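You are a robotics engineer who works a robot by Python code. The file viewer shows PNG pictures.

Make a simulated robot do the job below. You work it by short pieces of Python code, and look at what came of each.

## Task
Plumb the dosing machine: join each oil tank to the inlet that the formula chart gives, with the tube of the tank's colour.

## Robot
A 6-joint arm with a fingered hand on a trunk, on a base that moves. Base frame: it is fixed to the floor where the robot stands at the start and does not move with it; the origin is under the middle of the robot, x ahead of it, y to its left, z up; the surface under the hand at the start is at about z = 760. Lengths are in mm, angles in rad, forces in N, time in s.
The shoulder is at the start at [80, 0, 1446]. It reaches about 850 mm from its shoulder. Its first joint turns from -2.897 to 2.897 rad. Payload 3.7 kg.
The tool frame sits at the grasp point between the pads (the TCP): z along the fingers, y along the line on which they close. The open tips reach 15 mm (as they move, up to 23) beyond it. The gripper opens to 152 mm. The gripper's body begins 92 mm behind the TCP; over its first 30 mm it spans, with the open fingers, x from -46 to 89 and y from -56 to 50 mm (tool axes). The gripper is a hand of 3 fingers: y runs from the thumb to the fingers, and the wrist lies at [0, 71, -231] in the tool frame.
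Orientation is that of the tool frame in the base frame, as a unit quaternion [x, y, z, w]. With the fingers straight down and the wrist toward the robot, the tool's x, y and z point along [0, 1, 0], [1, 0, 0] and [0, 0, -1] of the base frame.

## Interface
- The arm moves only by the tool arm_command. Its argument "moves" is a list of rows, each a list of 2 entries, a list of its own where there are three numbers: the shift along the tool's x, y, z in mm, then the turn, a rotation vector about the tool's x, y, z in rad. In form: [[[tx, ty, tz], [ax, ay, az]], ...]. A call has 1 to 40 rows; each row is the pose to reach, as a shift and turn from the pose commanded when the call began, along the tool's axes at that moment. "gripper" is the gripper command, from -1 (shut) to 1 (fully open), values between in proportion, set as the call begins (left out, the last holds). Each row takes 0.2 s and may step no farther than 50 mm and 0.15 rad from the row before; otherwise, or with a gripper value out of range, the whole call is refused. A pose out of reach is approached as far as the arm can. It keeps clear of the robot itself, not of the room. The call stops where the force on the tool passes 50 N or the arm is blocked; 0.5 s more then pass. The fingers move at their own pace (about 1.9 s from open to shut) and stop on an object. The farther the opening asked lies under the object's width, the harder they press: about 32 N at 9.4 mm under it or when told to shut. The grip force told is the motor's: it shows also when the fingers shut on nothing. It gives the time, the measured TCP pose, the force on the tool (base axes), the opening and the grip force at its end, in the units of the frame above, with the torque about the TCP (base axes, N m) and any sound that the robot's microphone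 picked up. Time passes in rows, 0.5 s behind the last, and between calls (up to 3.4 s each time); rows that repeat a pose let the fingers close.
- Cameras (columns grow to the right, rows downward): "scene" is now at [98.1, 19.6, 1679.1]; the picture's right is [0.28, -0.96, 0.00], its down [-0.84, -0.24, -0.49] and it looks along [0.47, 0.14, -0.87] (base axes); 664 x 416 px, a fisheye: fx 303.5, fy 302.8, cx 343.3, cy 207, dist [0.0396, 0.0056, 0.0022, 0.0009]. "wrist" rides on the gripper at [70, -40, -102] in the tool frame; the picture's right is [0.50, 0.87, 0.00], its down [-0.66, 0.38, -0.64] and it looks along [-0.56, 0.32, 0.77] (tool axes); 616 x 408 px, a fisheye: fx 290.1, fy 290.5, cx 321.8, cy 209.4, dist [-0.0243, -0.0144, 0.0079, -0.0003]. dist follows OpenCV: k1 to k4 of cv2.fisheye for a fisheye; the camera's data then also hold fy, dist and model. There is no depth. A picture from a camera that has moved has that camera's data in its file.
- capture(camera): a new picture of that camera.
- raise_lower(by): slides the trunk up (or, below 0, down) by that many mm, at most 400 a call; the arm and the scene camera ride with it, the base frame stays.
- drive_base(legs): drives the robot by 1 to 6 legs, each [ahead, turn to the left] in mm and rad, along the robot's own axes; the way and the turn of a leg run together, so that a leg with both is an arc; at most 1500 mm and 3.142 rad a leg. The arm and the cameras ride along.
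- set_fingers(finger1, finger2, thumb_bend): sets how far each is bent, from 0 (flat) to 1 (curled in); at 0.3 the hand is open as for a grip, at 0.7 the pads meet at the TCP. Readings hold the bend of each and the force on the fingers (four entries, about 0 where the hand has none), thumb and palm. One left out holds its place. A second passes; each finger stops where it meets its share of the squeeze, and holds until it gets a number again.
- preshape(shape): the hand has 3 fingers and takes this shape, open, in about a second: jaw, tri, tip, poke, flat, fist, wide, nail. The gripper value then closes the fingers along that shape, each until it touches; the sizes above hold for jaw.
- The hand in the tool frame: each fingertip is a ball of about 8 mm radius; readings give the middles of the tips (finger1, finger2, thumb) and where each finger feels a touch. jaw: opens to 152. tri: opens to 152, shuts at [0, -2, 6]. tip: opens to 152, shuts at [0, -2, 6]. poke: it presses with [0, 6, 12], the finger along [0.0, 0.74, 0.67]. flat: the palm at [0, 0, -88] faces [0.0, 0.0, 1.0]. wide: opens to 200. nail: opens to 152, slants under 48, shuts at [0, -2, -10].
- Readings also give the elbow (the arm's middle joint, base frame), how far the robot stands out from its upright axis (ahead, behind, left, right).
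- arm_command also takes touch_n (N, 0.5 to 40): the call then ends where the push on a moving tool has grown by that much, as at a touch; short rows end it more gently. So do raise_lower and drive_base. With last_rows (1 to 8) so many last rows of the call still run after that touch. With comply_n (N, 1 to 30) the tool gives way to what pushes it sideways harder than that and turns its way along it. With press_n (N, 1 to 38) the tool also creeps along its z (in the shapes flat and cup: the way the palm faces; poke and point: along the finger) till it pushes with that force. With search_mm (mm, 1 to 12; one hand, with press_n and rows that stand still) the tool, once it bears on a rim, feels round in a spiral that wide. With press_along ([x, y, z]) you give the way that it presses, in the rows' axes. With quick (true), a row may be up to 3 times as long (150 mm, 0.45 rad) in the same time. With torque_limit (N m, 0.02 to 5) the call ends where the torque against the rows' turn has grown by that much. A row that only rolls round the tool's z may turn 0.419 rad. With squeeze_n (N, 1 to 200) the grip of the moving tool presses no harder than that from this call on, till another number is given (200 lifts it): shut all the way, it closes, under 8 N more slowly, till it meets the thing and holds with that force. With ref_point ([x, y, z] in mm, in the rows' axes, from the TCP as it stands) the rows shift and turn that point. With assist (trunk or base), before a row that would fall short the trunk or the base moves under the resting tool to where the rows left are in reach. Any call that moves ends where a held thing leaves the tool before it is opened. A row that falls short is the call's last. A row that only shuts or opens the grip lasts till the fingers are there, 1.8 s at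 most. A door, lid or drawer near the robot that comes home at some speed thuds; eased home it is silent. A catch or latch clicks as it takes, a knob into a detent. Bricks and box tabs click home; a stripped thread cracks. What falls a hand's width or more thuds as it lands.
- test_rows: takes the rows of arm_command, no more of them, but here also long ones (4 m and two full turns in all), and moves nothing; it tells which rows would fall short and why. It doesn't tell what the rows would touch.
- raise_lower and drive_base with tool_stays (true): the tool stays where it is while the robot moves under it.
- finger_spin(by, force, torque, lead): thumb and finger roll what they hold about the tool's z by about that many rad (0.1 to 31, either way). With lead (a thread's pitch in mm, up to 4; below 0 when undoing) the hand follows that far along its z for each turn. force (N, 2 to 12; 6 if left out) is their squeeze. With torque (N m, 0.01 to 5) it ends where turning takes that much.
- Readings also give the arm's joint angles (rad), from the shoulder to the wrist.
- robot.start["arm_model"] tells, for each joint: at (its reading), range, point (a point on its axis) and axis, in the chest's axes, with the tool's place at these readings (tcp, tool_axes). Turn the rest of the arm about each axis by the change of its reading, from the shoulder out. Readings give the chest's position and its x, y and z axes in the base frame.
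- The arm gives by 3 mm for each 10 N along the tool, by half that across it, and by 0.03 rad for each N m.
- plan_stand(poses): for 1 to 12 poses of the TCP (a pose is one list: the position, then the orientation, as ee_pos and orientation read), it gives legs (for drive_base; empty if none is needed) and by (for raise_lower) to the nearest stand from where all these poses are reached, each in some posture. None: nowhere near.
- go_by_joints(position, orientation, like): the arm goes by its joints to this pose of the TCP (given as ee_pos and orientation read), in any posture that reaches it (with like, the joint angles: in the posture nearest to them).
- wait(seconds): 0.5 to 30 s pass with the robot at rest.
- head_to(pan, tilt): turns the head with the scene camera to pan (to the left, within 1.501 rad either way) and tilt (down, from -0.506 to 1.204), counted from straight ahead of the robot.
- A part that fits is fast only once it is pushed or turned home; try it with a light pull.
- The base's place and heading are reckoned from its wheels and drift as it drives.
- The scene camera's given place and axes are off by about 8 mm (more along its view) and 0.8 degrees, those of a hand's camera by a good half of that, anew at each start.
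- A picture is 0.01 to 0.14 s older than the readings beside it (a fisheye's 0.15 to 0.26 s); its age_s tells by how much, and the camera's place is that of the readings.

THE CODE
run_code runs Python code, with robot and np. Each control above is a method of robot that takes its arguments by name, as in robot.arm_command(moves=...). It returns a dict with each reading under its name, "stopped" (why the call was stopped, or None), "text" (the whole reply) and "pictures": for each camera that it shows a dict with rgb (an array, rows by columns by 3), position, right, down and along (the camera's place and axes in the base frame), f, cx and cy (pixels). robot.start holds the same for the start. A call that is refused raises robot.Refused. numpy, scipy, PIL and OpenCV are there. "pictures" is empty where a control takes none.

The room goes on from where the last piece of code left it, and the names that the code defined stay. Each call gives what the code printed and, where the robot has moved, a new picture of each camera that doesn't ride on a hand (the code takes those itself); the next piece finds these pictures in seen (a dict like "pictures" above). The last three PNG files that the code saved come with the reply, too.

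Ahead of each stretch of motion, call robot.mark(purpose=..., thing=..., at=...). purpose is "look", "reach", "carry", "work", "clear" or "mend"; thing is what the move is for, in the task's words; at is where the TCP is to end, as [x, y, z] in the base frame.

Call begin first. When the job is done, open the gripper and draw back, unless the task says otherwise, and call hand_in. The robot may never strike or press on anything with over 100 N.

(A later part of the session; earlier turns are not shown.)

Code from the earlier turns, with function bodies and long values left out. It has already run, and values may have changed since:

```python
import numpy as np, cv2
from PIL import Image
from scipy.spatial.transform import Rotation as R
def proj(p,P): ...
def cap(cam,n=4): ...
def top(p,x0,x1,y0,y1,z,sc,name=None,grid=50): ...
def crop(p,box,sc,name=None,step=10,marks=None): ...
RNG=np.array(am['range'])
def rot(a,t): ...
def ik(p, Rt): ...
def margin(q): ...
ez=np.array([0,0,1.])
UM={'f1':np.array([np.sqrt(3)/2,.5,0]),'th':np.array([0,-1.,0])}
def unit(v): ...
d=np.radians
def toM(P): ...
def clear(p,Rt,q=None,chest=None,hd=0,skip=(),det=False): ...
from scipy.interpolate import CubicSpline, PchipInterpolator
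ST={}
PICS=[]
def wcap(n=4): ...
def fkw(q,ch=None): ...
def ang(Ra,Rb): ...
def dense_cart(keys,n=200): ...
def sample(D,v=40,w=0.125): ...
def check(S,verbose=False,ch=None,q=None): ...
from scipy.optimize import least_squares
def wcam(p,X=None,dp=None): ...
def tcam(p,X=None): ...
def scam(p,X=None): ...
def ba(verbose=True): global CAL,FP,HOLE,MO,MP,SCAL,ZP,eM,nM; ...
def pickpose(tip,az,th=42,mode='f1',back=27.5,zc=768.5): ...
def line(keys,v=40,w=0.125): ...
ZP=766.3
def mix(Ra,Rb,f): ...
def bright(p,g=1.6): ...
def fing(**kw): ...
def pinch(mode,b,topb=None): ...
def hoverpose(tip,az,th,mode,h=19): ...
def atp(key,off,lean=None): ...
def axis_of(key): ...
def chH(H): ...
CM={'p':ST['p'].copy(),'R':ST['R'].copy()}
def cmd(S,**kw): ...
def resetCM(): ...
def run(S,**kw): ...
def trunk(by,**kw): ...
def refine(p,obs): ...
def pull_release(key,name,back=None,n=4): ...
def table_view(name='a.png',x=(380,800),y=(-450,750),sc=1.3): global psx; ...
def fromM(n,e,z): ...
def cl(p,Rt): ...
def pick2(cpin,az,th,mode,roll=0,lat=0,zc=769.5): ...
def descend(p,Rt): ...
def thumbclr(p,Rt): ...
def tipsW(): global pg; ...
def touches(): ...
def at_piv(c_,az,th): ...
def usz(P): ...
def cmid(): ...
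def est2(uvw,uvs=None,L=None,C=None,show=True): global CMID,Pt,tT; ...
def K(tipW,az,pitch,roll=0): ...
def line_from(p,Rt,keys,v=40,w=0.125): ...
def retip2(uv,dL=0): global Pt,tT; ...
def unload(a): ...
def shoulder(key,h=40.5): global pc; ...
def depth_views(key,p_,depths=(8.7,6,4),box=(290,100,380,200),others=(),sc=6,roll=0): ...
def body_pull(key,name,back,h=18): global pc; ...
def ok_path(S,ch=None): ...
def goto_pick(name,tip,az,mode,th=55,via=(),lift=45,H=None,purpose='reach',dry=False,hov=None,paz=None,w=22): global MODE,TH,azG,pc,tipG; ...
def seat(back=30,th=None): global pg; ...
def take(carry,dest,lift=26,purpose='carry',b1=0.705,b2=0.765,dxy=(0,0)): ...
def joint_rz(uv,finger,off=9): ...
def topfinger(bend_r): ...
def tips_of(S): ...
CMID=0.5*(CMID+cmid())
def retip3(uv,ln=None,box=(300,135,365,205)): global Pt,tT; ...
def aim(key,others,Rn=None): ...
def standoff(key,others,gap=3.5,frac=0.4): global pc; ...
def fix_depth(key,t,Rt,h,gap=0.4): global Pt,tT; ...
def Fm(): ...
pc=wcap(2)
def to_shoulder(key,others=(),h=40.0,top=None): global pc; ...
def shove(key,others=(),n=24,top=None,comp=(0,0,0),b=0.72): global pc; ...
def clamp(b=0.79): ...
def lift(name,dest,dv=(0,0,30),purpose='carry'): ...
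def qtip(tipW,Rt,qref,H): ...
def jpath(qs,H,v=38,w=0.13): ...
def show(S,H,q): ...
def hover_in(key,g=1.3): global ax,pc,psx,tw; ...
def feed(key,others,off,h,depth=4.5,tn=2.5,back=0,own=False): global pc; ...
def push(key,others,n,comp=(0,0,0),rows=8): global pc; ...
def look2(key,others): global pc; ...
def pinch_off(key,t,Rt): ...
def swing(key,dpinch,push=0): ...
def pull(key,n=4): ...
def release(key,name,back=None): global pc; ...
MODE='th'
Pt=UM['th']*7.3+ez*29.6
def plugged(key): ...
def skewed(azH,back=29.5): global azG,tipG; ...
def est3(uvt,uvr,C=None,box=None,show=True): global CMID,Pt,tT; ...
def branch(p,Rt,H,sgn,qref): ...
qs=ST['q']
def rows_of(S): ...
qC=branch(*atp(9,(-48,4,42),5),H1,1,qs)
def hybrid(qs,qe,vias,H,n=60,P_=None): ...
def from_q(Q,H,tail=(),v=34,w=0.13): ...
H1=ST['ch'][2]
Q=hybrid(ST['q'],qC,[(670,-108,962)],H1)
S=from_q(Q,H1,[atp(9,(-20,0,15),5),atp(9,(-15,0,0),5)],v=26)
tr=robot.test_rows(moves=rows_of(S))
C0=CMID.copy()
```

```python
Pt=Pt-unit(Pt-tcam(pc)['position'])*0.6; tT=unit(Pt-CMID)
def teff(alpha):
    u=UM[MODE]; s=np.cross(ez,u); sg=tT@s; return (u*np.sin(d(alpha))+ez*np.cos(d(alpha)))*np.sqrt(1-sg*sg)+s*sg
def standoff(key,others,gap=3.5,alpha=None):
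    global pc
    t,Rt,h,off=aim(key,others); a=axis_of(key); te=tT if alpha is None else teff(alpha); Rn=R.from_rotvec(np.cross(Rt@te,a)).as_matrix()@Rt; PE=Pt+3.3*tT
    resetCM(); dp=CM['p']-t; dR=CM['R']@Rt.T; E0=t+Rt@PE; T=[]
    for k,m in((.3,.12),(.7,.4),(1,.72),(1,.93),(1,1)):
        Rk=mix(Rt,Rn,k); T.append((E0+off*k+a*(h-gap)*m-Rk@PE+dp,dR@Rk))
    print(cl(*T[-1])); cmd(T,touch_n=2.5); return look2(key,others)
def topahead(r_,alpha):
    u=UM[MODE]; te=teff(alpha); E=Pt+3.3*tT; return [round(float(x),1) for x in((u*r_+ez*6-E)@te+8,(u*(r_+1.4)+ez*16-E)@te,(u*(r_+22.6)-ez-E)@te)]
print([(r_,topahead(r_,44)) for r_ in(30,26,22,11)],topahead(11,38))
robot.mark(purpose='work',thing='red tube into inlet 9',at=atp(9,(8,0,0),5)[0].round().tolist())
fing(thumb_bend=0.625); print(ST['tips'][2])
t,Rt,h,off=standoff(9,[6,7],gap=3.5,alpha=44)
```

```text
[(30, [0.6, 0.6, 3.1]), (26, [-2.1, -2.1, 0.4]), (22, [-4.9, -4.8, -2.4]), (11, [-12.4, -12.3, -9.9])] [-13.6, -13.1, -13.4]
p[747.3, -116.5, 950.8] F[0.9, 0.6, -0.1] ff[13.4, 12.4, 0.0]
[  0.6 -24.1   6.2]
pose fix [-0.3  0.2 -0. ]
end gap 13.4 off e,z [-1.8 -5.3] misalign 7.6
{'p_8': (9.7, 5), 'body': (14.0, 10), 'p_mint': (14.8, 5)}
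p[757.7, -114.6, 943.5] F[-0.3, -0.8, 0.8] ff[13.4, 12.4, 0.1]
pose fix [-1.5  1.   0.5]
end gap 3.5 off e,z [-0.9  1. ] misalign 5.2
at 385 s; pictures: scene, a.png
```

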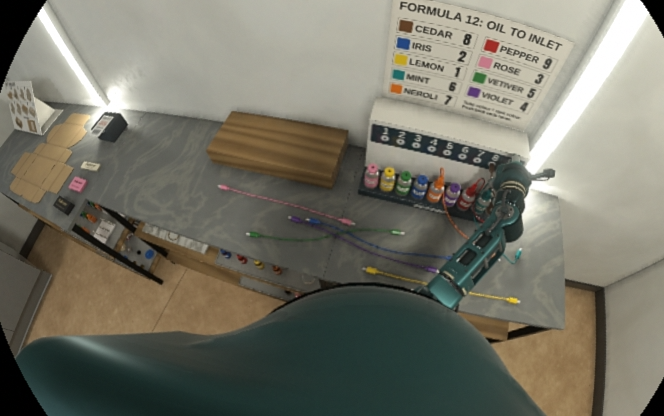

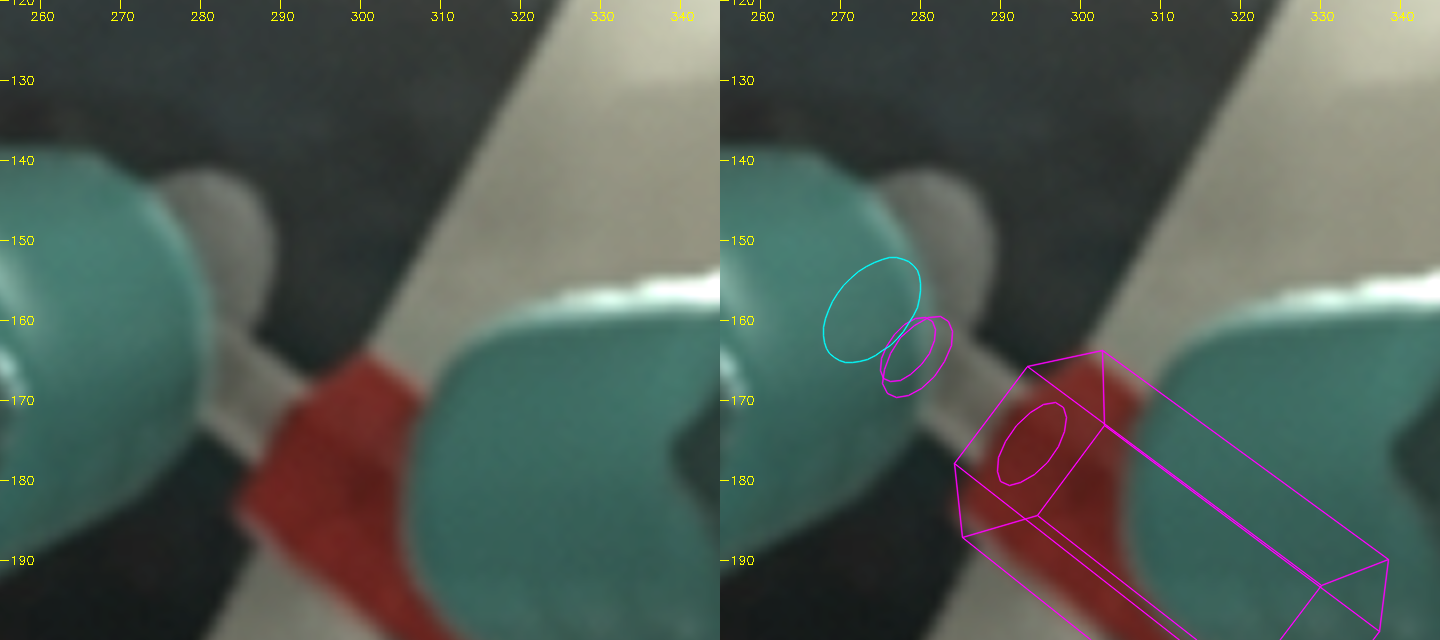

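```python
t,Rt,h,off=feed(9,[6,7],off,h,depth=4,tn=2.5)
```

```text
p[762.6, -113.3, 943.2] F[0.1, -0.5, -0.2] ff[13.7, 12.5, 0.1] STOP in row 9: the force on the tool changed by as much as was aske
0 touch u,s,z [-4.5 -3.7  8.1] | 10.0 world [ 3.2  1.7 -9.3]
1 touch u,s,z [-0.8  5.   1.5] | 5.3 world [ 0.  -5.2 -0.7]
pose fix [-0.3  0.3  0.3]
end gap -2.8 off e,z [-0.3  0.8] misalign 5.2
at 388 s; pictures: scene, a.png
```

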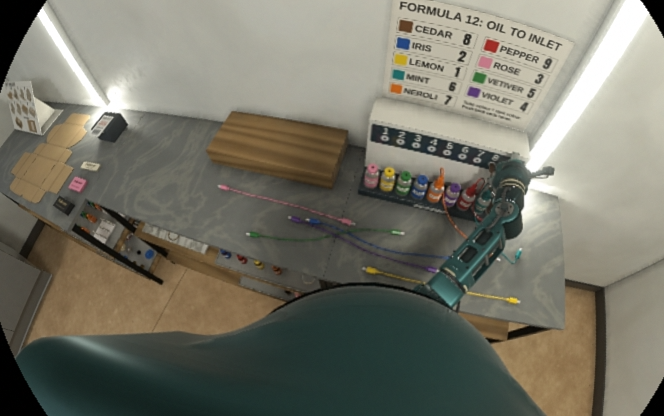

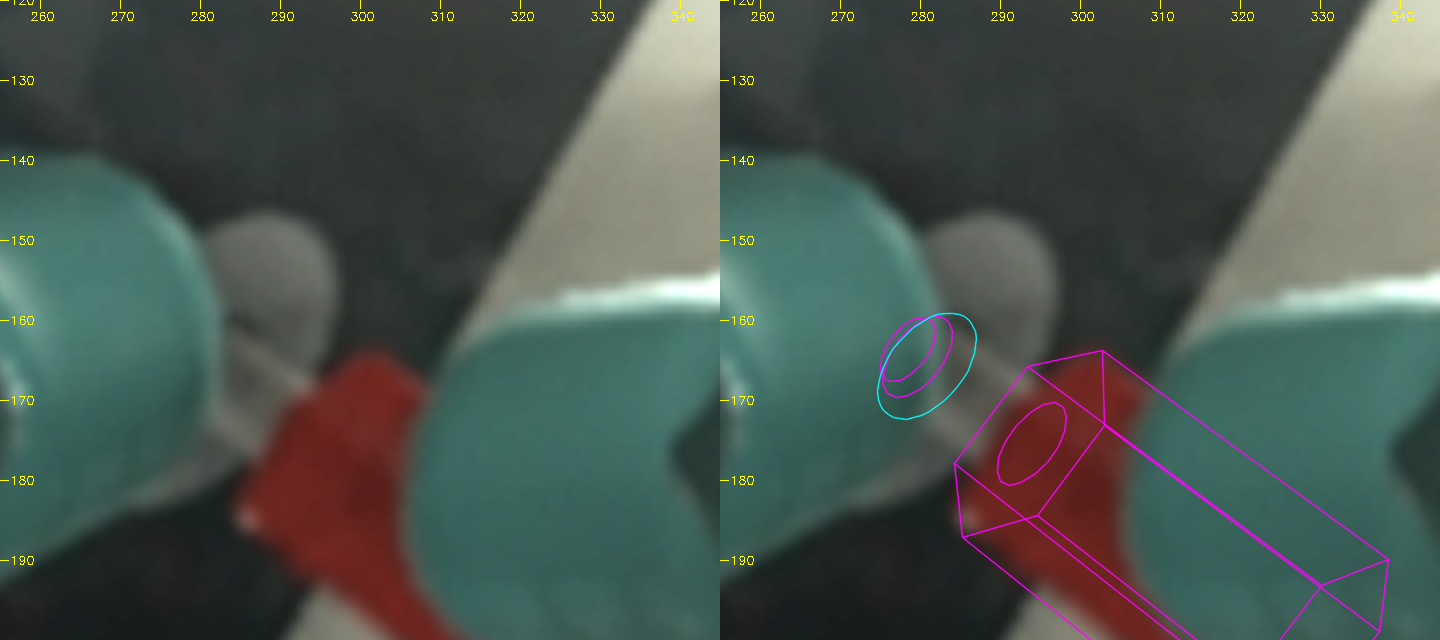

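```python
def square(key,alpha,t,Rt,adv=1.5):
    global Pt,tT
    a=axis_of(key); te=teff(alpha); Rn=R.from_rotvec(np.cross(Rt@te,a)).as_matrix()@Rt; C0=t+Rt@CMID; H=HOLE[key]; C1=H+a*((C0-H)@a+adv)
    print('pinch shift n,e,z',(toM(C1)-toM(C0)).round(1),'turn',round(np.degrees(ang(Rn,Rt)),1))
    resetCM(); dp=CM['p']-t; dR=CM['R']@Rt.T; T=[(C0+(C1-C0)*k-mix(Rt,Rn,k)@CMID+dp,dR@mix(Rt,Rn,k)) for k in(.2,.5,.8,1)]
    print(cl(*T[-1])); cmd(T,touch_n=6); ln=np.linalg.norm(Pt-CMID); tT=te; Pt=CMID+te*ln; print(Fm())
fing(thumb_bend=0.72); touches(); print(ST['tips'].tolist())
square(9,39,t,Rt)
r=push(9,[6,7],10,rows=6)
```

```text
p[762.6, -112.8, 943.7] F[-1.4, -1.5, 1.3] ff[14.5, 11.7, 0.0]
0 touch u,s,z [-1.7 -4.6  6.7] | 8.3 world [ 4.2  3.  -6.5]
1 touch u,s,z [0.  4.2 1.5] | 4.5 world [ 0.7 -4.4 -0.2]
[[6.8, 4.1, 2.1], [-15.9, 8.9, 6.1], [-0.2, -8.1, 5.7]]
pinch shift n,e,z [1.5 0.2 3.6] turn 4.9
{'p_8': (3.4, 5), 'body': (10.4, 10), 'p_mint': (16.7, 5)}
p[762.8, -113.3, 946.6] F[-1.4, 0.9, -1.6] ff[16.4, 11.7, 0.0]
[-1.3  1.  -1.6]
p[766.7, -113.6, 946.6] F[-7.4, -1.2, -1.6] ff[15.8, 12.1, 0.0]
0 touch u,s,z [-2.4 -5.1  6. ] | 8.2 world [ 3.7  3.7 -6.3]
1 touch u,s,z [0.3 4.5 1.4] | 4.7 world [ 0.8 -4.7  0.2]
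moved n,e,z [ 3.9 -0.6  0. ] F [-7.5 -0.6 -1.6]
pose fix [0.2 0.5 0.9]
end gap -7.9 off e,z [0.3 0.1] misalign 0.5
at 392 s; pictures: scene, a.png
```

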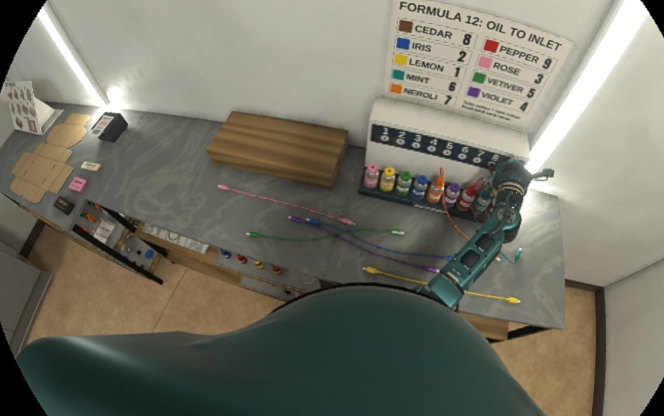

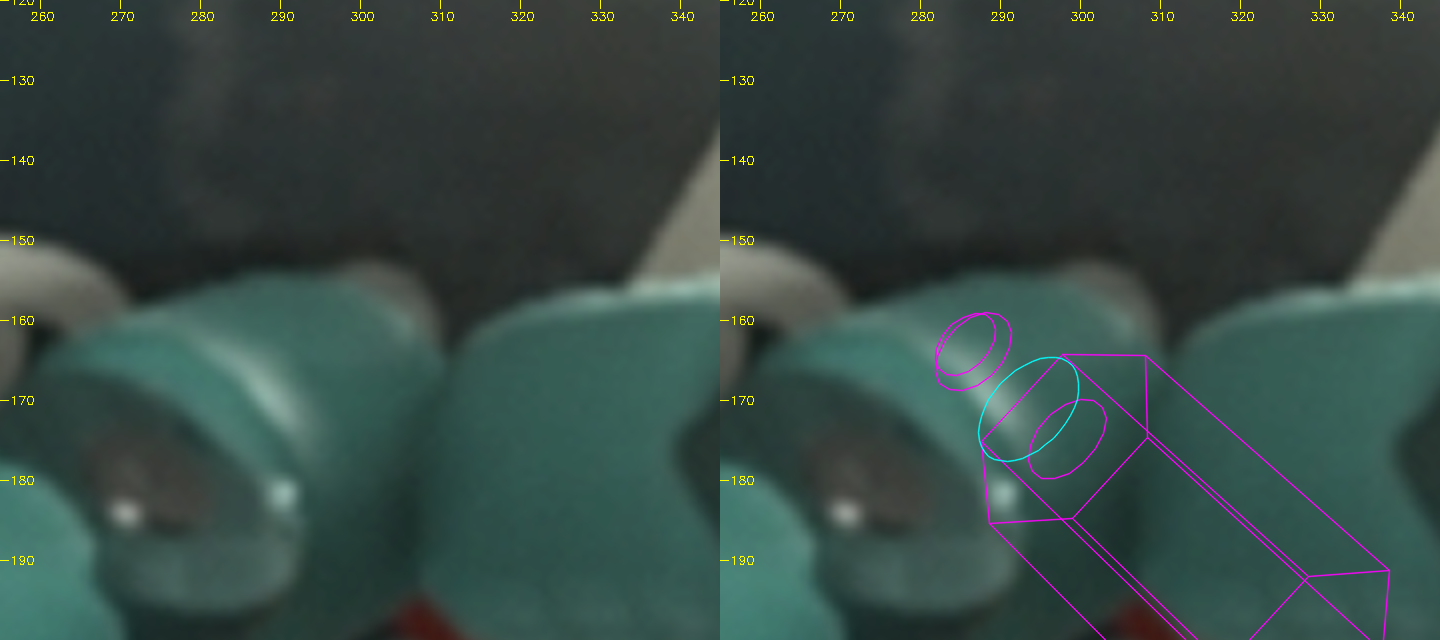

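```python
pinch('th',0.83); touches()
r=push(9,[6,7],17,comp=(0,0,-0.4),rows=8)
```

```text
p[766.7, -113.6, 946.4] F[-7.7, -1.0, -1.2] ff[16.3, 12.8, 0.0]
0 touch u,s,z [-1.2 -5.1  6.9] | 8.7 world [ 5.2  3.6 -5.9]
1 touch u,s,z [-0.1  4.3  2.1] | 4.8 world [ 1.1 -4.6 -0.6]
p[773.1, -113.8, 948.2] F[-14.4, 0.1, 0.6] ff[16.9, 14.7, 0.1] HEARD snap
0 touch u,s,z [-1.9 -5.1  6.9] | 8.8 world [ 4.7  3.6 -6.5]
1 touch u,s,z [-0.7  4.8  1.7] | 5.1 world [ 0.4 -5.1 -0.8]
moved n,e,z [ 6.4 -0.7  1.8] F [-14.3   1.3   0.6]
pose fix [-0.2  0.6  0.8]
end gap -14.3 off e,z [0.7 0.1] misalign 0.4
at 395 s; pictures: scene, a.png
```

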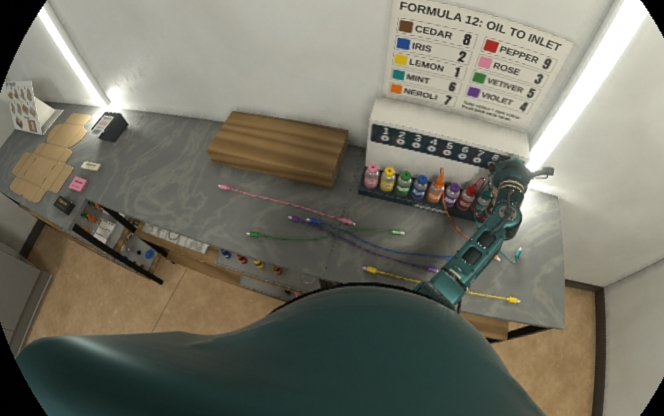

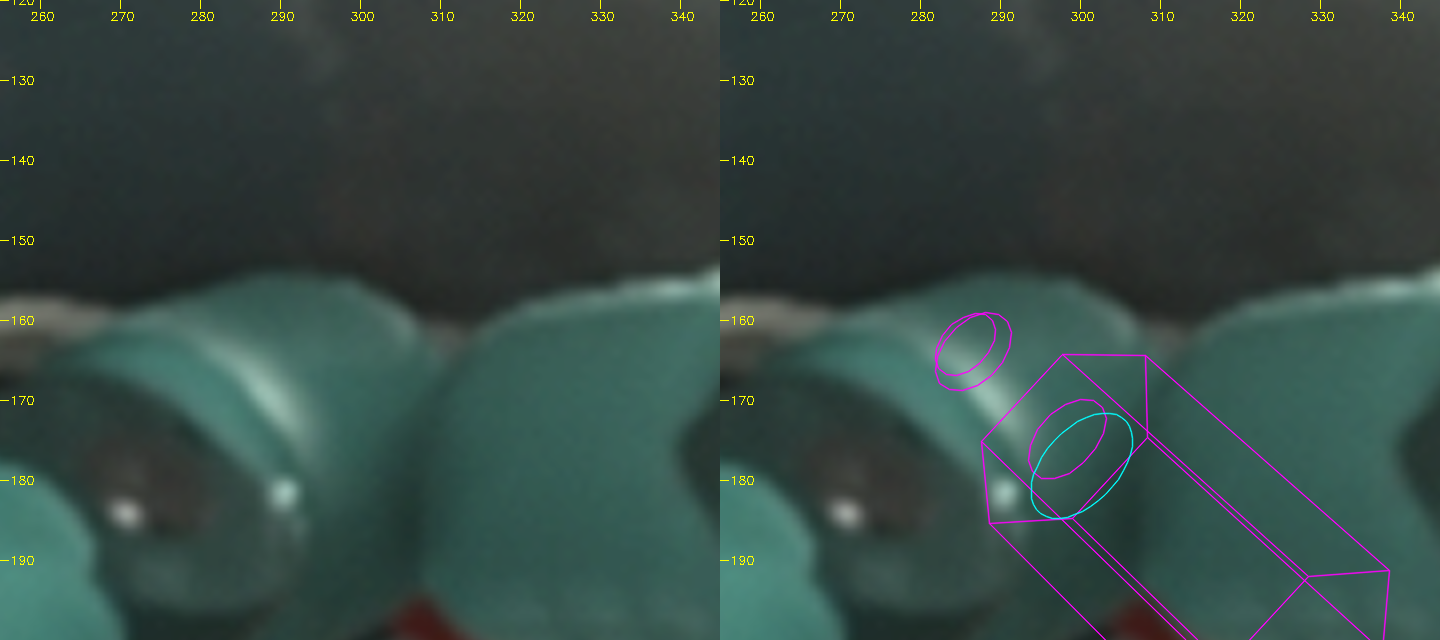

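```python
import inspect
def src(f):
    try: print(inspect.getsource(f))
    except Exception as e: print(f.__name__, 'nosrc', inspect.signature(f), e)
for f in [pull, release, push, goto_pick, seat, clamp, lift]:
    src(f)
print(ST.keys())
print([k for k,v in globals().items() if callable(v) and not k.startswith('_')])
```

```text
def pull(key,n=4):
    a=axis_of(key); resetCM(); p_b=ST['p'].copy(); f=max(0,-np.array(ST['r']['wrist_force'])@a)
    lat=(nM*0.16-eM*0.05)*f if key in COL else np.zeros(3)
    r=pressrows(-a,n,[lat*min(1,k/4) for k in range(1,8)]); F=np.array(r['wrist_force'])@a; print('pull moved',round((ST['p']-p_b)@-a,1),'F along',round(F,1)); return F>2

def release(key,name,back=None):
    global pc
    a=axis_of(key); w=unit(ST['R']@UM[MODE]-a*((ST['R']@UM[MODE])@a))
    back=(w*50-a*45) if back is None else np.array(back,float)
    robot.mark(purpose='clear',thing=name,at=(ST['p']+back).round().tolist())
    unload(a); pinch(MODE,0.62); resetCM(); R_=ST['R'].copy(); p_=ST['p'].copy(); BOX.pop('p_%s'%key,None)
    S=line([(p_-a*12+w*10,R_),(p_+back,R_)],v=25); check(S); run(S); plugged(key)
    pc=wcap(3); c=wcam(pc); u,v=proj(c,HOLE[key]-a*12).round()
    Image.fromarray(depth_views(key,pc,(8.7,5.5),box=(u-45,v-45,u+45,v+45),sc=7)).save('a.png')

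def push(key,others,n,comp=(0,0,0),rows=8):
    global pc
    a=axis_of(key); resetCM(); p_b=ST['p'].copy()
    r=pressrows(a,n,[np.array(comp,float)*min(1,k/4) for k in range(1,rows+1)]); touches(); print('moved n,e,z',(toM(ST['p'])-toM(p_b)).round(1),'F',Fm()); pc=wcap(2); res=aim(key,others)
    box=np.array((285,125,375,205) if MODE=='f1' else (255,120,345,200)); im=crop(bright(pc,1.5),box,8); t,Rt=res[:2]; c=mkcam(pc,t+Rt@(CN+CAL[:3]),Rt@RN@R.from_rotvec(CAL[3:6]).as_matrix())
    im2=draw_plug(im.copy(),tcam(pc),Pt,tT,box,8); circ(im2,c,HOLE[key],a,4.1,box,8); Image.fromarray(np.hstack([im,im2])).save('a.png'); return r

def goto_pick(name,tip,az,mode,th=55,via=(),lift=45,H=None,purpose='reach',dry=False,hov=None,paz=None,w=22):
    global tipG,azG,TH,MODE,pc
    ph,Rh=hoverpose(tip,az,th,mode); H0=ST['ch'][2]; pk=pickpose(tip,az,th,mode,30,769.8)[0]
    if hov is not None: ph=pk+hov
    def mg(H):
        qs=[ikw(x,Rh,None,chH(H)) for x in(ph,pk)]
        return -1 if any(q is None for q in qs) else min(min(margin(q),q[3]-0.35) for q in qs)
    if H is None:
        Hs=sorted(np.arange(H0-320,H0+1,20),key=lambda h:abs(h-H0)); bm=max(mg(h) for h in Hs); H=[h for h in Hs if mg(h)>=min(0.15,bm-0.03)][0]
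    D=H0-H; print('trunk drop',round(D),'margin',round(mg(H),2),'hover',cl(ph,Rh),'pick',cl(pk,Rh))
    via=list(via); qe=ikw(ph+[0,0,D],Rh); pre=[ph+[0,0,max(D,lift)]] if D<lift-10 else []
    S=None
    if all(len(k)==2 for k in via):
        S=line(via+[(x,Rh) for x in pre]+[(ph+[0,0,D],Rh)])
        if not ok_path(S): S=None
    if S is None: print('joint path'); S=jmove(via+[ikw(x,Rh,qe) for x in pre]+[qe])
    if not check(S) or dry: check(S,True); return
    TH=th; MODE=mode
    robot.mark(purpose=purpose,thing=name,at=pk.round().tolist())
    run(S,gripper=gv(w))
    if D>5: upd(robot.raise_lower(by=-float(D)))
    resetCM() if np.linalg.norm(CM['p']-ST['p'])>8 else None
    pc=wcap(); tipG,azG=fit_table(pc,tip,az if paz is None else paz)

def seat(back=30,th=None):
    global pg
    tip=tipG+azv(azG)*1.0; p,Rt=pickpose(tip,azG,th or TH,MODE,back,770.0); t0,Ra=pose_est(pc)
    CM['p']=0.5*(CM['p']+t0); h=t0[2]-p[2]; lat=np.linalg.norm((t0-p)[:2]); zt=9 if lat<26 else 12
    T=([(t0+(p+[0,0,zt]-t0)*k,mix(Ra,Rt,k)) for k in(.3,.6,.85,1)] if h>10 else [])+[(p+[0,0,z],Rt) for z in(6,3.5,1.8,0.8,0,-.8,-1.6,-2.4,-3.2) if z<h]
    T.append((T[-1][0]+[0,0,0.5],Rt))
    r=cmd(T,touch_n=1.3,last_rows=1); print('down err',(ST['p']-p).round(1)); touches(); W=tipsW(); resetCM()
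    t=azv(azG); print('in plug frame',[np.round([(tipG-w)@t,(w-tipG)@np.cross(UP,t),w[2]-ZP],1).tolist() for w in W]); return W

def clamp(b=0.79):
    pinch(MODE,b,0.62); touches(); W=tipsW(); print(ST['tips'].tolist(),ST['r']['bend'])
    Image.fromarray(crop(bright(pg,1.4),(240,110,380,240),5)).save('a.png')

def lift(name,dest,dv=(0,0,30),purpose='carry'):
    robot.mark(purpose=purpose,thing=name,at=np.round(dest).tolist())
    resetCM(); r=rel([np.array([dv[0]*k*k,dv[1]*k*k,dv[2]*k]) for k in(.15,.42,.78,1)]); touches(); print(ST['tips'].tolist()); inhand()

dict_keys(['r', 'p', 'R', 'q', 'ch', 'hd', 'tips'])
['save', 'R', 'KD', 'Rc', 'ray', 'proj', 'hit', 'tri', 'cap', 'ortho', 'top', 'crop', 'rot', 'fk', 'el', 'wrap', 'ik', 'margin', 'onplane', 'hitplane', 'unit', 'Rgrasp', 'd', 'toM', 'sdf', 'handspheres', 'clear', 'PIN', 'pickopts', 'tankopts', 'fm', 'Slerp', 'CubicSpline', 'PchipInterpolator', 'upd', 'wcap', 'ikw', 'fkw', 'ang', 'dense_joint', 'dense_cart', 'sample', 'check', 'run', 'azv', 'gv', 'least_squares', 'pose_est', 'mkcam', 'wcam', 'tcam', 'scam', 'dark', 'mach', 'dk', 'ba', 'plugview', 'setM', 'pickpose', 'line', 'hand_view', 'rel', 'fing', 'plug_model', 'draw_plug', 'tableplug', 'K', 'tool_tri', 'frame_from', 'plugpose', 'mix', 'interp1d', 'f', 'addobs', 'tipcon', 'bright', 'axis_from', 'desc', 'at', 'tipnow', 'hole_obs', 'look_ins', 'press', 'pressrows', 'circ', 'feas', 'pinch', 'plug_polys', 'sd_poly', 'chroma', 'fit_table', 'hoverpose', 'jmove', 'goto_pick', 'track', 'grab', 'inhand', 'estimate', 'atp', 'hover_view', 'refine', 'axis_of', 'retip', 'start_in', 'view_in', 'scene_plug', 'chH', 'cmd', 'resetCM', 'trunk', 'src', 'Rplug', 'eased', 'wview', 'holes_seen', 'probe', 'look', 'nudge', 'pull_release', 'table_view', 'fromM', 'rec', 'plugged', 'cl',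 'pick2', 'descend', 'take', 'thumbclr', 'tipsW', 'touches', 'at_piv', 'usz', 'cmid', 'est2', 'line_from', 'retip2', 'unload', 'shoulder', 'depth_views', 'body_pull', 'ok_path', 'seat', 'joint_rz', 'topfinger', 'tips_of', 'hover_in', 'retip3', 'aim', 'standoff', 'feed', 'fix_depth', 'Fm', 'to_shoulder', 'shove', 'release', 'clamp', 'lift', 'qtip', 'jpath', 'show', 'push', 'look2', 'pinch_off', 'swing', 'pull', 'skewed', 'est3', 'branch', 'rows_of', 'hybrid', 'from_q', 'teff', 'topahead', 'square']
at 395 s; pictures: none, as the robot has not moved
```

```python
robot.mark(purpose='work',thing='red tube plug in inlet 9',at=ST['p'].round().tolist())
ok=pull(9); print(ok, ST['r']['bend'], ST['tips'].tolist()); touches()
pc=wcap(3); Image.fromarray(cv2.resize(bright(pc,1.4)['rgb'],None,fx=1.6,fy=1.6,interpolation=cv2.INTER_CUBIC)).save('a.png')
```

```text
p[771.3, -112.6, 946.8] F[4.9, 0.5, 0.5] ff[16.0, 12.5, 0.0]
pull moved 1.7 F along 4.9
True [0.71, 0.65, 0.7] [[6.8, 4.1, 2.1], [-15.9, 8.9, 6.1], [-0.1, -7.0, 5.3]]
0 touch u,s,z [-1.2 -3.9  6.3] | 7.5 world [ 4.6  2.6 -5.3]
1 touch u,s,z [-0.4  5.3  1.6] | 5.6 world [ 0.4 -5.5 -0.4]
at 396 s; pictures: scene, a.png
```

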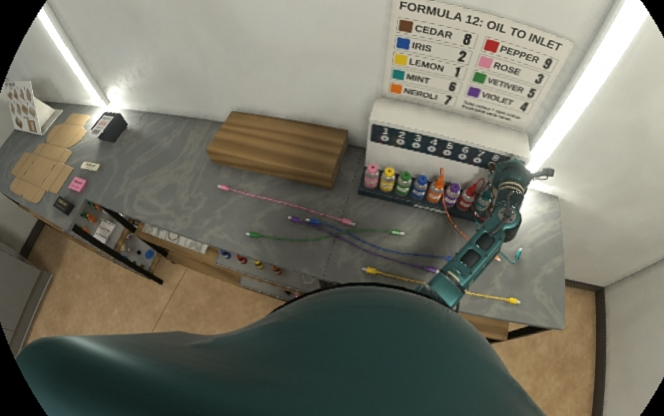

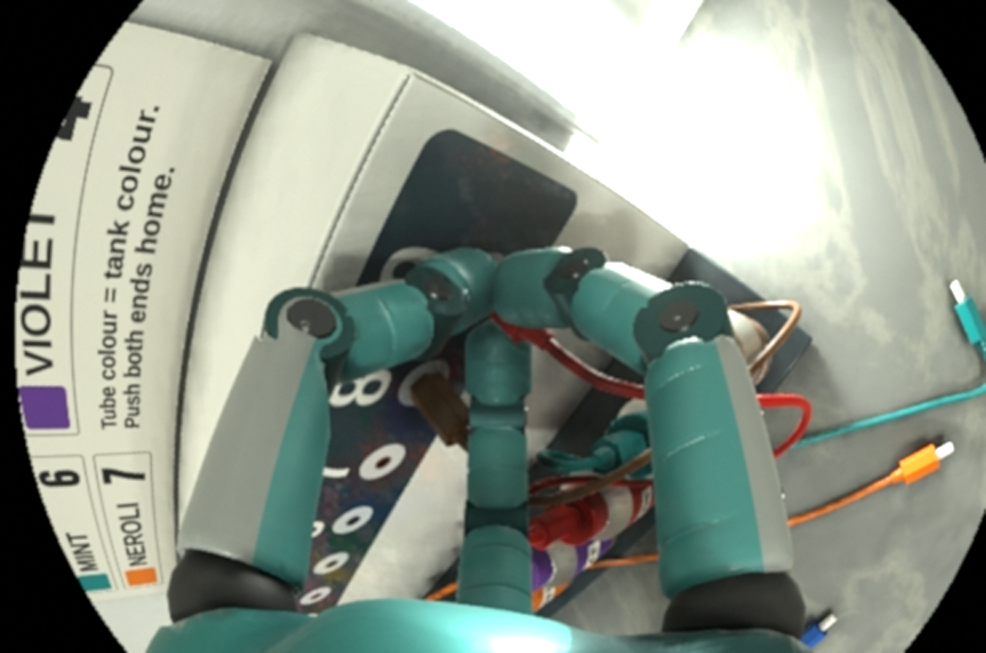

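```python
release(9,'red tube')
table_view('b.png')
```

```text
p[769.0, -112.6, 948.2] F[-0.4, -0.7, 1.4] ff[0.0, 0.0, 0.4]
rows 5 margin 0.38 clear 4.3 dq 0.12 q end [ 0.63   0.321  0.     1.66  -2.179  0.576 -1.02 ]
p[724.1, -116.3, 995.6] F[0.3, 0.4, 0.2] ff[0.1, 0.0, 0.1]
at 399 s; pictures: scene, a.png, b.png
```

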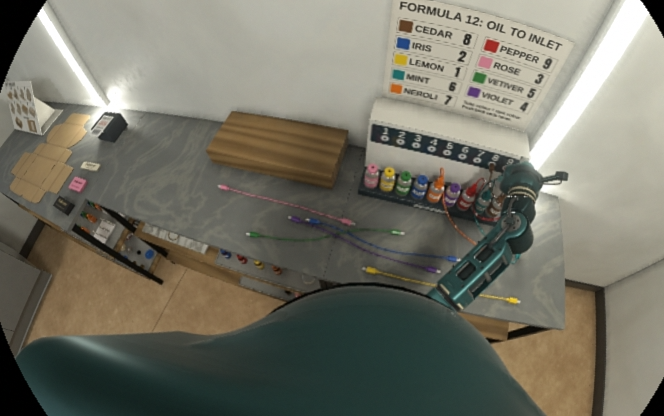

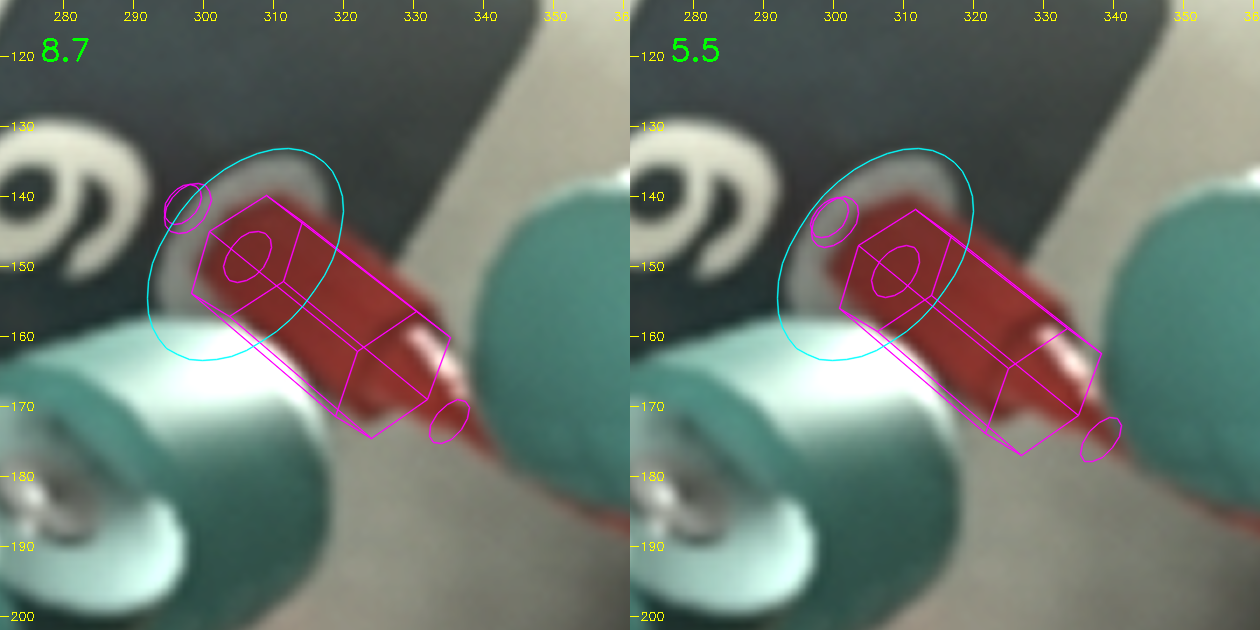

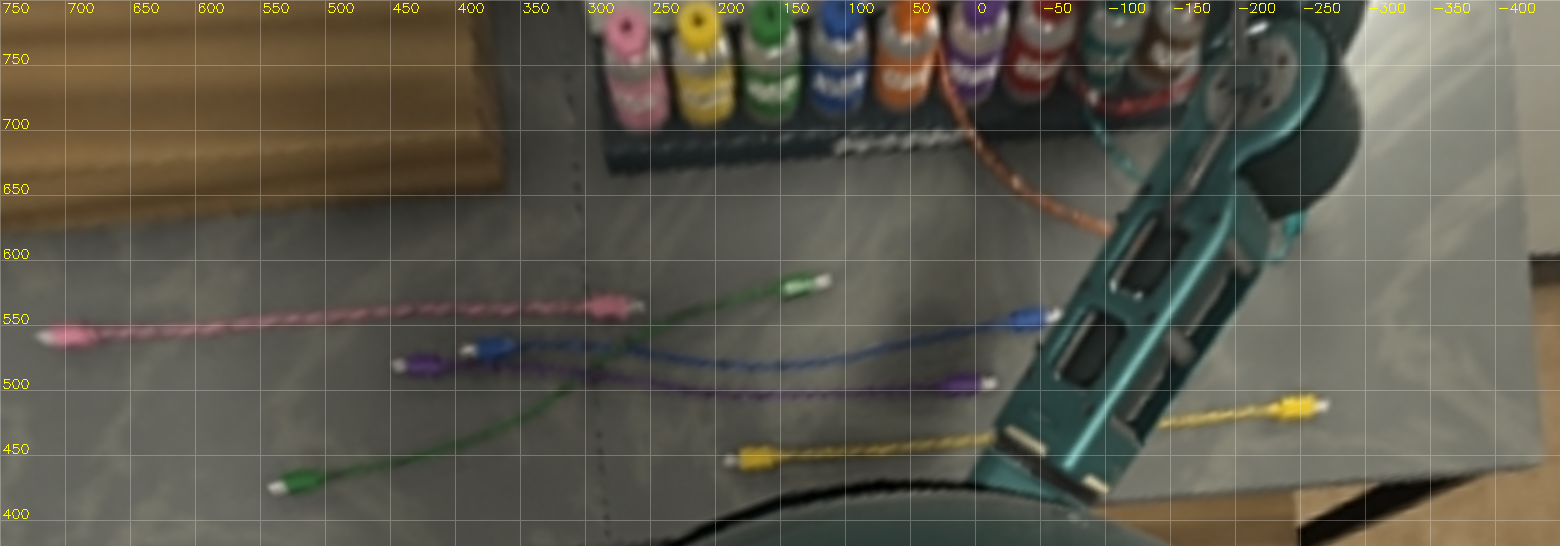

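```python
psx=cap('scene',16); top(scam(psx),470,590,220,460,763,5,'a.png')
# earlier wrist pictures that saw the crossing
X=np.array([520,295,763.]); cand=[]
for i,p_ in enumerate(PICS):
    c=wcam(p_); u,v=proj(c,X); dist=np.linalg.norm(c['position']-X)
    if 60<u<560 and 10<v<400 and (X-c['position'])@c['along']>0: cand.append((round(dist),i,round(u),round(v)))
print(len(PICS),sorted(cand)[:20])
```

```text
137 [(189, 68, 296, 379), (189, 69, 296, 379), (200, 53, 305, 281), (202, 71, 327, 356), (204, 55, 344, 332), (204, 66, 289, 342), (204, 67, 289, 342), (204, 70, 327, 350), (204, 72, 327, 353), (204, 73, 327, 354), (205, 54, 346, 330), (206, 56, 343, 331), (213, 61, 347, 317), (214, 59, 347, 319), (215, 60, 348, 318), (215, 62, 347, 317), (218, 74, 299, 343), (219, 57, 313, 315), (219, 58, 313, 315), (229, 63, 324, 305)]
at 399 s; pictures: a.png
```

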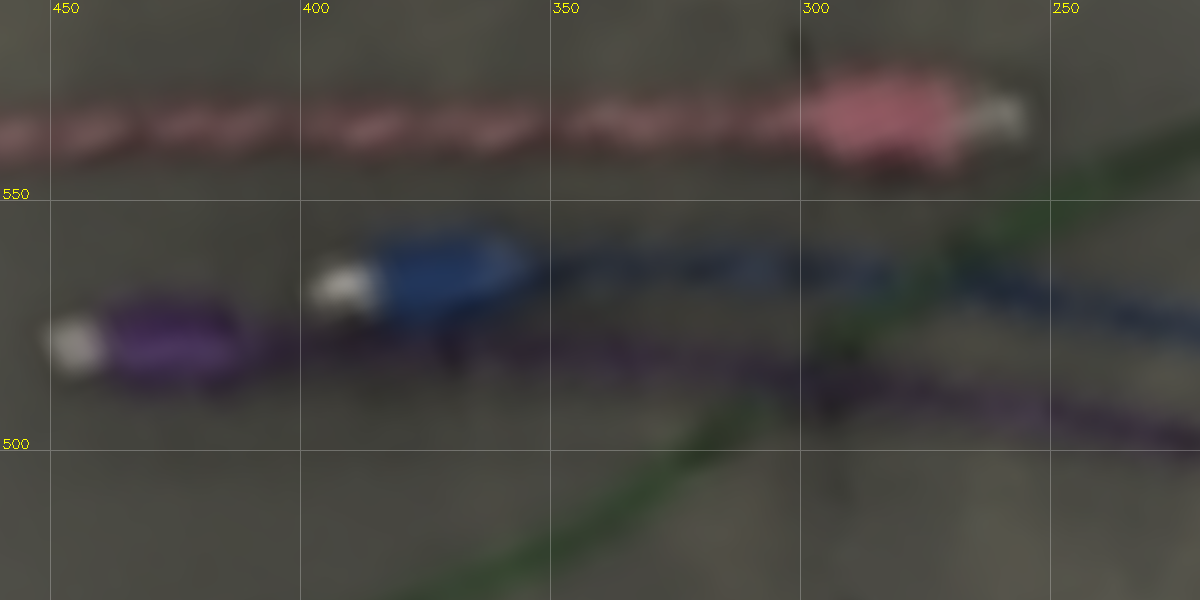

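```python
ims=[]
for i in (53,55,57,63):
    p_=PICS[i]; c=wcam(p_); u,v=proj(c,X).round(); ims.append(crop(bright(p_,2.2),(u-55,v-45,u+55,v+45),6))
Image.fromarray(np.vstack([np.hstack(ims[:2]),np.hstack(ims[2:])])).save('a.png')
print([(i,round(np.linalg.norm(wcam(PICS[i])['position']-X)),proj(wcam(PICS[i]),X).round().tolist()) for i in range(75,137) if np.linalg.norm(wcam(PICS[i])['position']-X)<330])
```

```text
[(112, 204, [463.0, 445.0]), (113, 211, [408.0, 481.0]), (114, 211, [408.0, 481.0]), (115, 221, [433.0, 447.0]), (121, 329, [-219.0, -282.0]), (122, 328, [-197.0, -278.0]), (123, 314, [-308.0, -333.0]), (124, 307, [-341.0, -351.0]), (125, 313, [-106.0, -295.0]), (126, 282, [728.0, 492.0]), (127, 291, [748.0, 520.0]), (128, 291, [748.0, 519.0]), (129, 305, [722.0, 483.0])]
at 399 s; pictures: a.png
```

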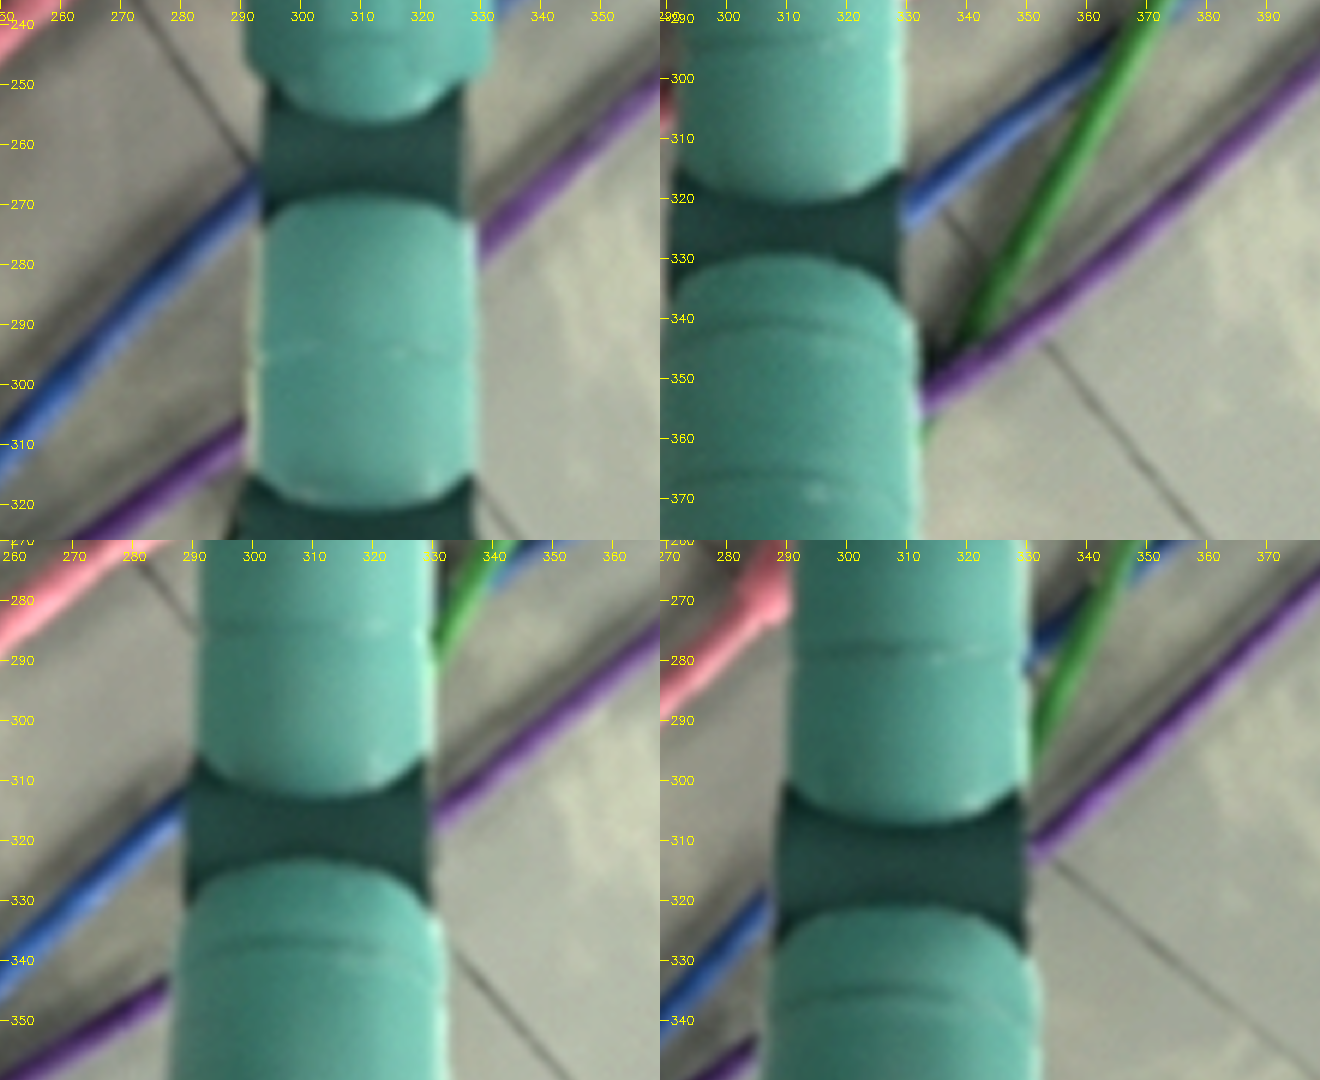

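```python
print(ST['ch'],ST['q'],RNG)
tipV=np.array([519,446,ZP]); azV=91
for H in (1180,1230,1280,1320):
    ph,Rh=hoverpose(tipV,azV,55,'th'); pk=pickpose(tipV,azV,55,'th',30,769.8)[0]
    Rb=rot(ez,ST['hd']); L_=ik(Rb.T@(pk-chH(H)),Rb.T@Rh); print(H,[(q.round(2).tolist(),round(margin(q),2)) for q in (L_ or [])])
print(cl(pk,Rh))
for i in (112,113,115,116,117,118,119,120,121): print(i,PICS[i]['tp'].round(),PICS[i]['q'].round(2),PICS[i]['ch'][2])
u,v=proj(scam(psx),HOLE['violet']); crop(bright(psx,1.3),(u-60,v-50,u+60,v+60),8,'a.png')
```

```text
[  86.6  128.  1320.1] [ 0.632  0.323  0.     1.653 -2.169  0.572 -1.03 ] [[-2.862  2.862]
 [-1.152  2.164]
 [ 0.     0.   ]
 [ 0.035  2.566]
 [-2.862  2.862]
 [-2.007  0.96 ]
 [-3.002  3.002]]
1180 [([-0.08, 0.18, 0.0, 1.54, 1.64, -1.43, 1.71], np.float64(0.58)), ([-0.08, 0.18, 0.0, 1.54, -1.5, 1.43, -1.43], np.float64(-0.47))]
1230 [([-0.08, 0.2, 0.0, 1.33, 1.66, -1.44, 1.52], np.float64(0.56)), ([-0.08, 0.2, 0.0, 1.33, -1.48, 1.44, -1.63], np.float64(-0.48))]
1280 [([-0.08, 0.25, 0.0, 1.06, 1.69, -1.47, 1.3], np.float64(0.54)), ([-0.08, 0.25, 0.0, 1.06, -1.45, 1.47, -1.84], np.float64(-0.51))]
1320 [([-0.08, 0.34, 0.0, 0.74, 1.71, -1.5, 1.07], np.float64(0.51)), ([-0.08, 0.34, 0.0, 0.74, -1.43, 1.5, -2.07], np.float64(-0.54))]
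{'table': (7.5, 0), 'wood': (61.0, 39), 'tanks': (102.1, 40)}
112 [556. 463. 809.] [-0.18  0.36  0.    1.19  1.66 -1.38  1.53] 1231.4
113 [586. 471. 782.] [-0.18  0.52  0.    0.8   1.7  -1.42  1.31] 1231.4
115 [580. 463. 813.] [-0.16  0.46  0.    1.04  1.67 -1.41  1.48] 1231.4
116 [713. -29. 914.] [ 0.32  0.61  0.    1.04  0.01 -1.68  0.27] 1412.8
117 [715. -28. 908.] [ 0.32  0.61  0.    1.01  0.01 -1.66  0.27] 1412.8
118 [715. -29. 901.] [ 0.32  0.62  0.    0.98  0.01 -1.63  0.26] 1412.7
119 [716. -29. 900.] [ 0.32  0.62  0.    0.98  0.01 -1.61  0.26] 1413.2
120 [716. -32. 899.] [ 0.32  0.62  0.    0.95  0.01 -1.61  0.26] 1413.1
121 [719. -33. 894.] [ 0.32  0.63  0.    0.9   0.01 -1.55  0.26] 1414.2
at 399 s; pictures: a.png
```

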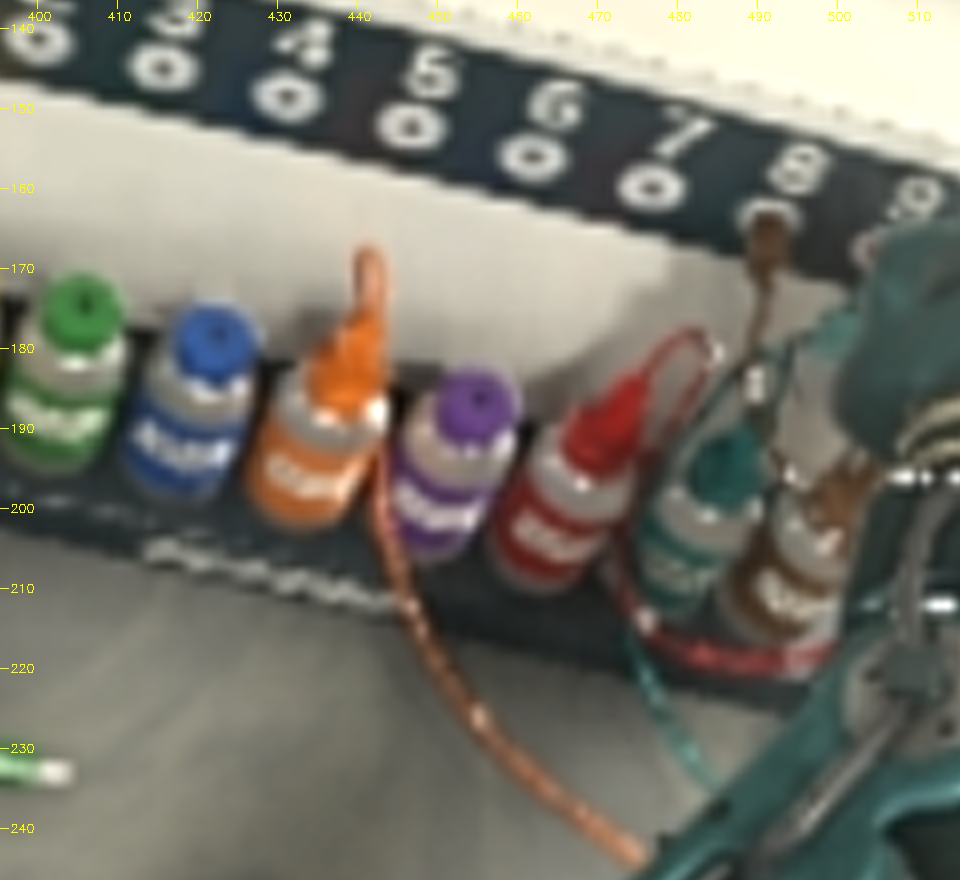

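```python
H=1320.1
ph,Rh=hoverpose(tipV,azV,55,'th')
for Ht in (1320,1280,1240):
    qe=branch(ph+[0,0,H-Ht],Rh,H,-1,None); print(qe)
qs=ST['q'].copy()
for dq6 in (0,-2*np.pi):
    qe2=qe.copy(); qe2[6]+=dq6
    D=[fkw(qs+(qe2-qs)*k) for k in np.linspace(0,1,60)]
    print(qe2,'total turn',sum(ang(D[i][1],D[i+1][1]) for i in range(59)),'direct',ang(D[0][1],D[-1][1]))
S=line([(np.array([640,0,960.]),mix(ST['R'],Rh,0.3)),(ph+[0,0,80],Rh)]); check(S,True)
print(robot.start['arm_model'])
```

```text
[-0.045  0.336  0.     0.834  1.688 -1.518  1.163]
[-0.045  0.263  0.     1.114  1.675 -1.495  1.37 ]
[-0.045  0.23   0.     1.319  1.661 -1.478  1.541]
[-0.045  0.23   0.     1.319  1.661 -1.478  1.541] total turn 6.523945243085794 direct 1.7064285652254838
[-0.045  0.23   0.     1.319  1.661 -1.478 -4.742] total turn 3.3686130103451384 direct 1.7064285652254838
0 [ 714. -106.  992.] [ 0.655  0.294  0.     1.68  -2.085  0.637 -1.092] 0.32 63
1 [693. -83. 984.] [ 0.696  0.247  0.     1.727 -1.958  0.769 -1.171] 0.19 69
2 [674. -58. 976.] [ 0.727  0.205  0.     1.76  -1.861  0.896 -1.225] 0.06 77
3 [655. -29. 968.] [ 0.745  0.168  0.     1.784 -1.784  1.013 -1.264] -0.05 83
4 [639.   2. 959.] [ 0.746  0.134  0.     1.798 -1.721  1.115 -1.294] -0.16 87
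5 [624.  35. 951.] [ 0.732  0.105  0.     1.803 -1.672  1.202 -1.319] -0.24 96
6 [611.  69. 943.] [ 0.704  0.081  0.     1.803 -1.634  1.277 -1.34 ] -0.32 94
7 [599. 103. 936.] [ 0.662  0.061  0.     1.796 -1.604  1.338 -1.358] -0.38 98
8 [588. 137. 929.] [ 0.608  0.047  0.     1.784 -1.581  1.386 -1.376] -0.43 109
9 [578. 172. 922.] [ 0.542  0.039  0.     1.763 -1.563  1.421 -1.395] -0.46 109
10 [569. 207. 915.] [ 0.465  0.038  0.     1.734 -1.549  1.445 -1.415] -0.48 109
11 [560. 243. 908.] [ 0.379  0.046  0.     1.695 -1.537  1.458 -1.437] -0.5 109
12 [553. 279. 902.] [ 0.287  0.065  0.     1.643 -1.526  1.465 -1.463] -0.51 107
13 [546. 314. 896.] [ 0.191  0.095  0.     1.576 -1.515  1.468 -1.493] -0.51 103
14 [540. 350. 890.] [ 0.095  0.138  0.     1.491 -1.502  1.47  -1.529] -0.51 103
15 [535. 386. 884.] [ 0.001  0.195  0.     1.383 -1.488  1.474 -1.574] -0.51 92
16 [533. 405. 881.] [-0.045  0.23   0.     1.319 -1.481  1.478 -1.601] -0.52 87
rows 17 margin -0.52 clear 62.9 dq 0.13 q end [-0.045  0.23   0.     1.319 -1.481  1.478 -1.601]
{'at': [0.08203, 0.87441, 0.0, 0.43965, -0.05829, -2.0101, -0.08779], 'range': [[-2.86234, 2.86234], [-1.15192, 2.16421], [0.0, 0.0], [0.03491, 2.56563], [-2.86234, 2.86234], [-2.00713, 0.95993], [-3.00197, 3.00197]], 'point': [[79.9, 0.0, 98.3], [79.9, 0.0, 0.1], [158.2, -6.4, -65.6], [363.3, -23.3, -191.9], [435.2, -29.2, -247.1], [606.7, -43.3, -292.3], [561.7, -43.3, -345.9]], 'axis': [[0.0, 0.0, -1.0], [-0.082, -0.9966, 0.0], [0.0, 0.0, 0.0], [-0.082, -0.9966, 0.0], [0.964, -0.0793, -0.2537], [-0.0671, -0.9961, 0.0564], [-0.6428, -0.0001, -0.7661]], 'slides': [False, False, False, False, False, False, False], 'tcp': [536.0, -43.4, -522.8], 'tool_axes': [[0.0, 1.0, -0.0001], [1.0, 0.0, 0.0], [0.0, -0.0001, -1.0]]}
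at 399 s; pictures: none, as the robot has not moved
```

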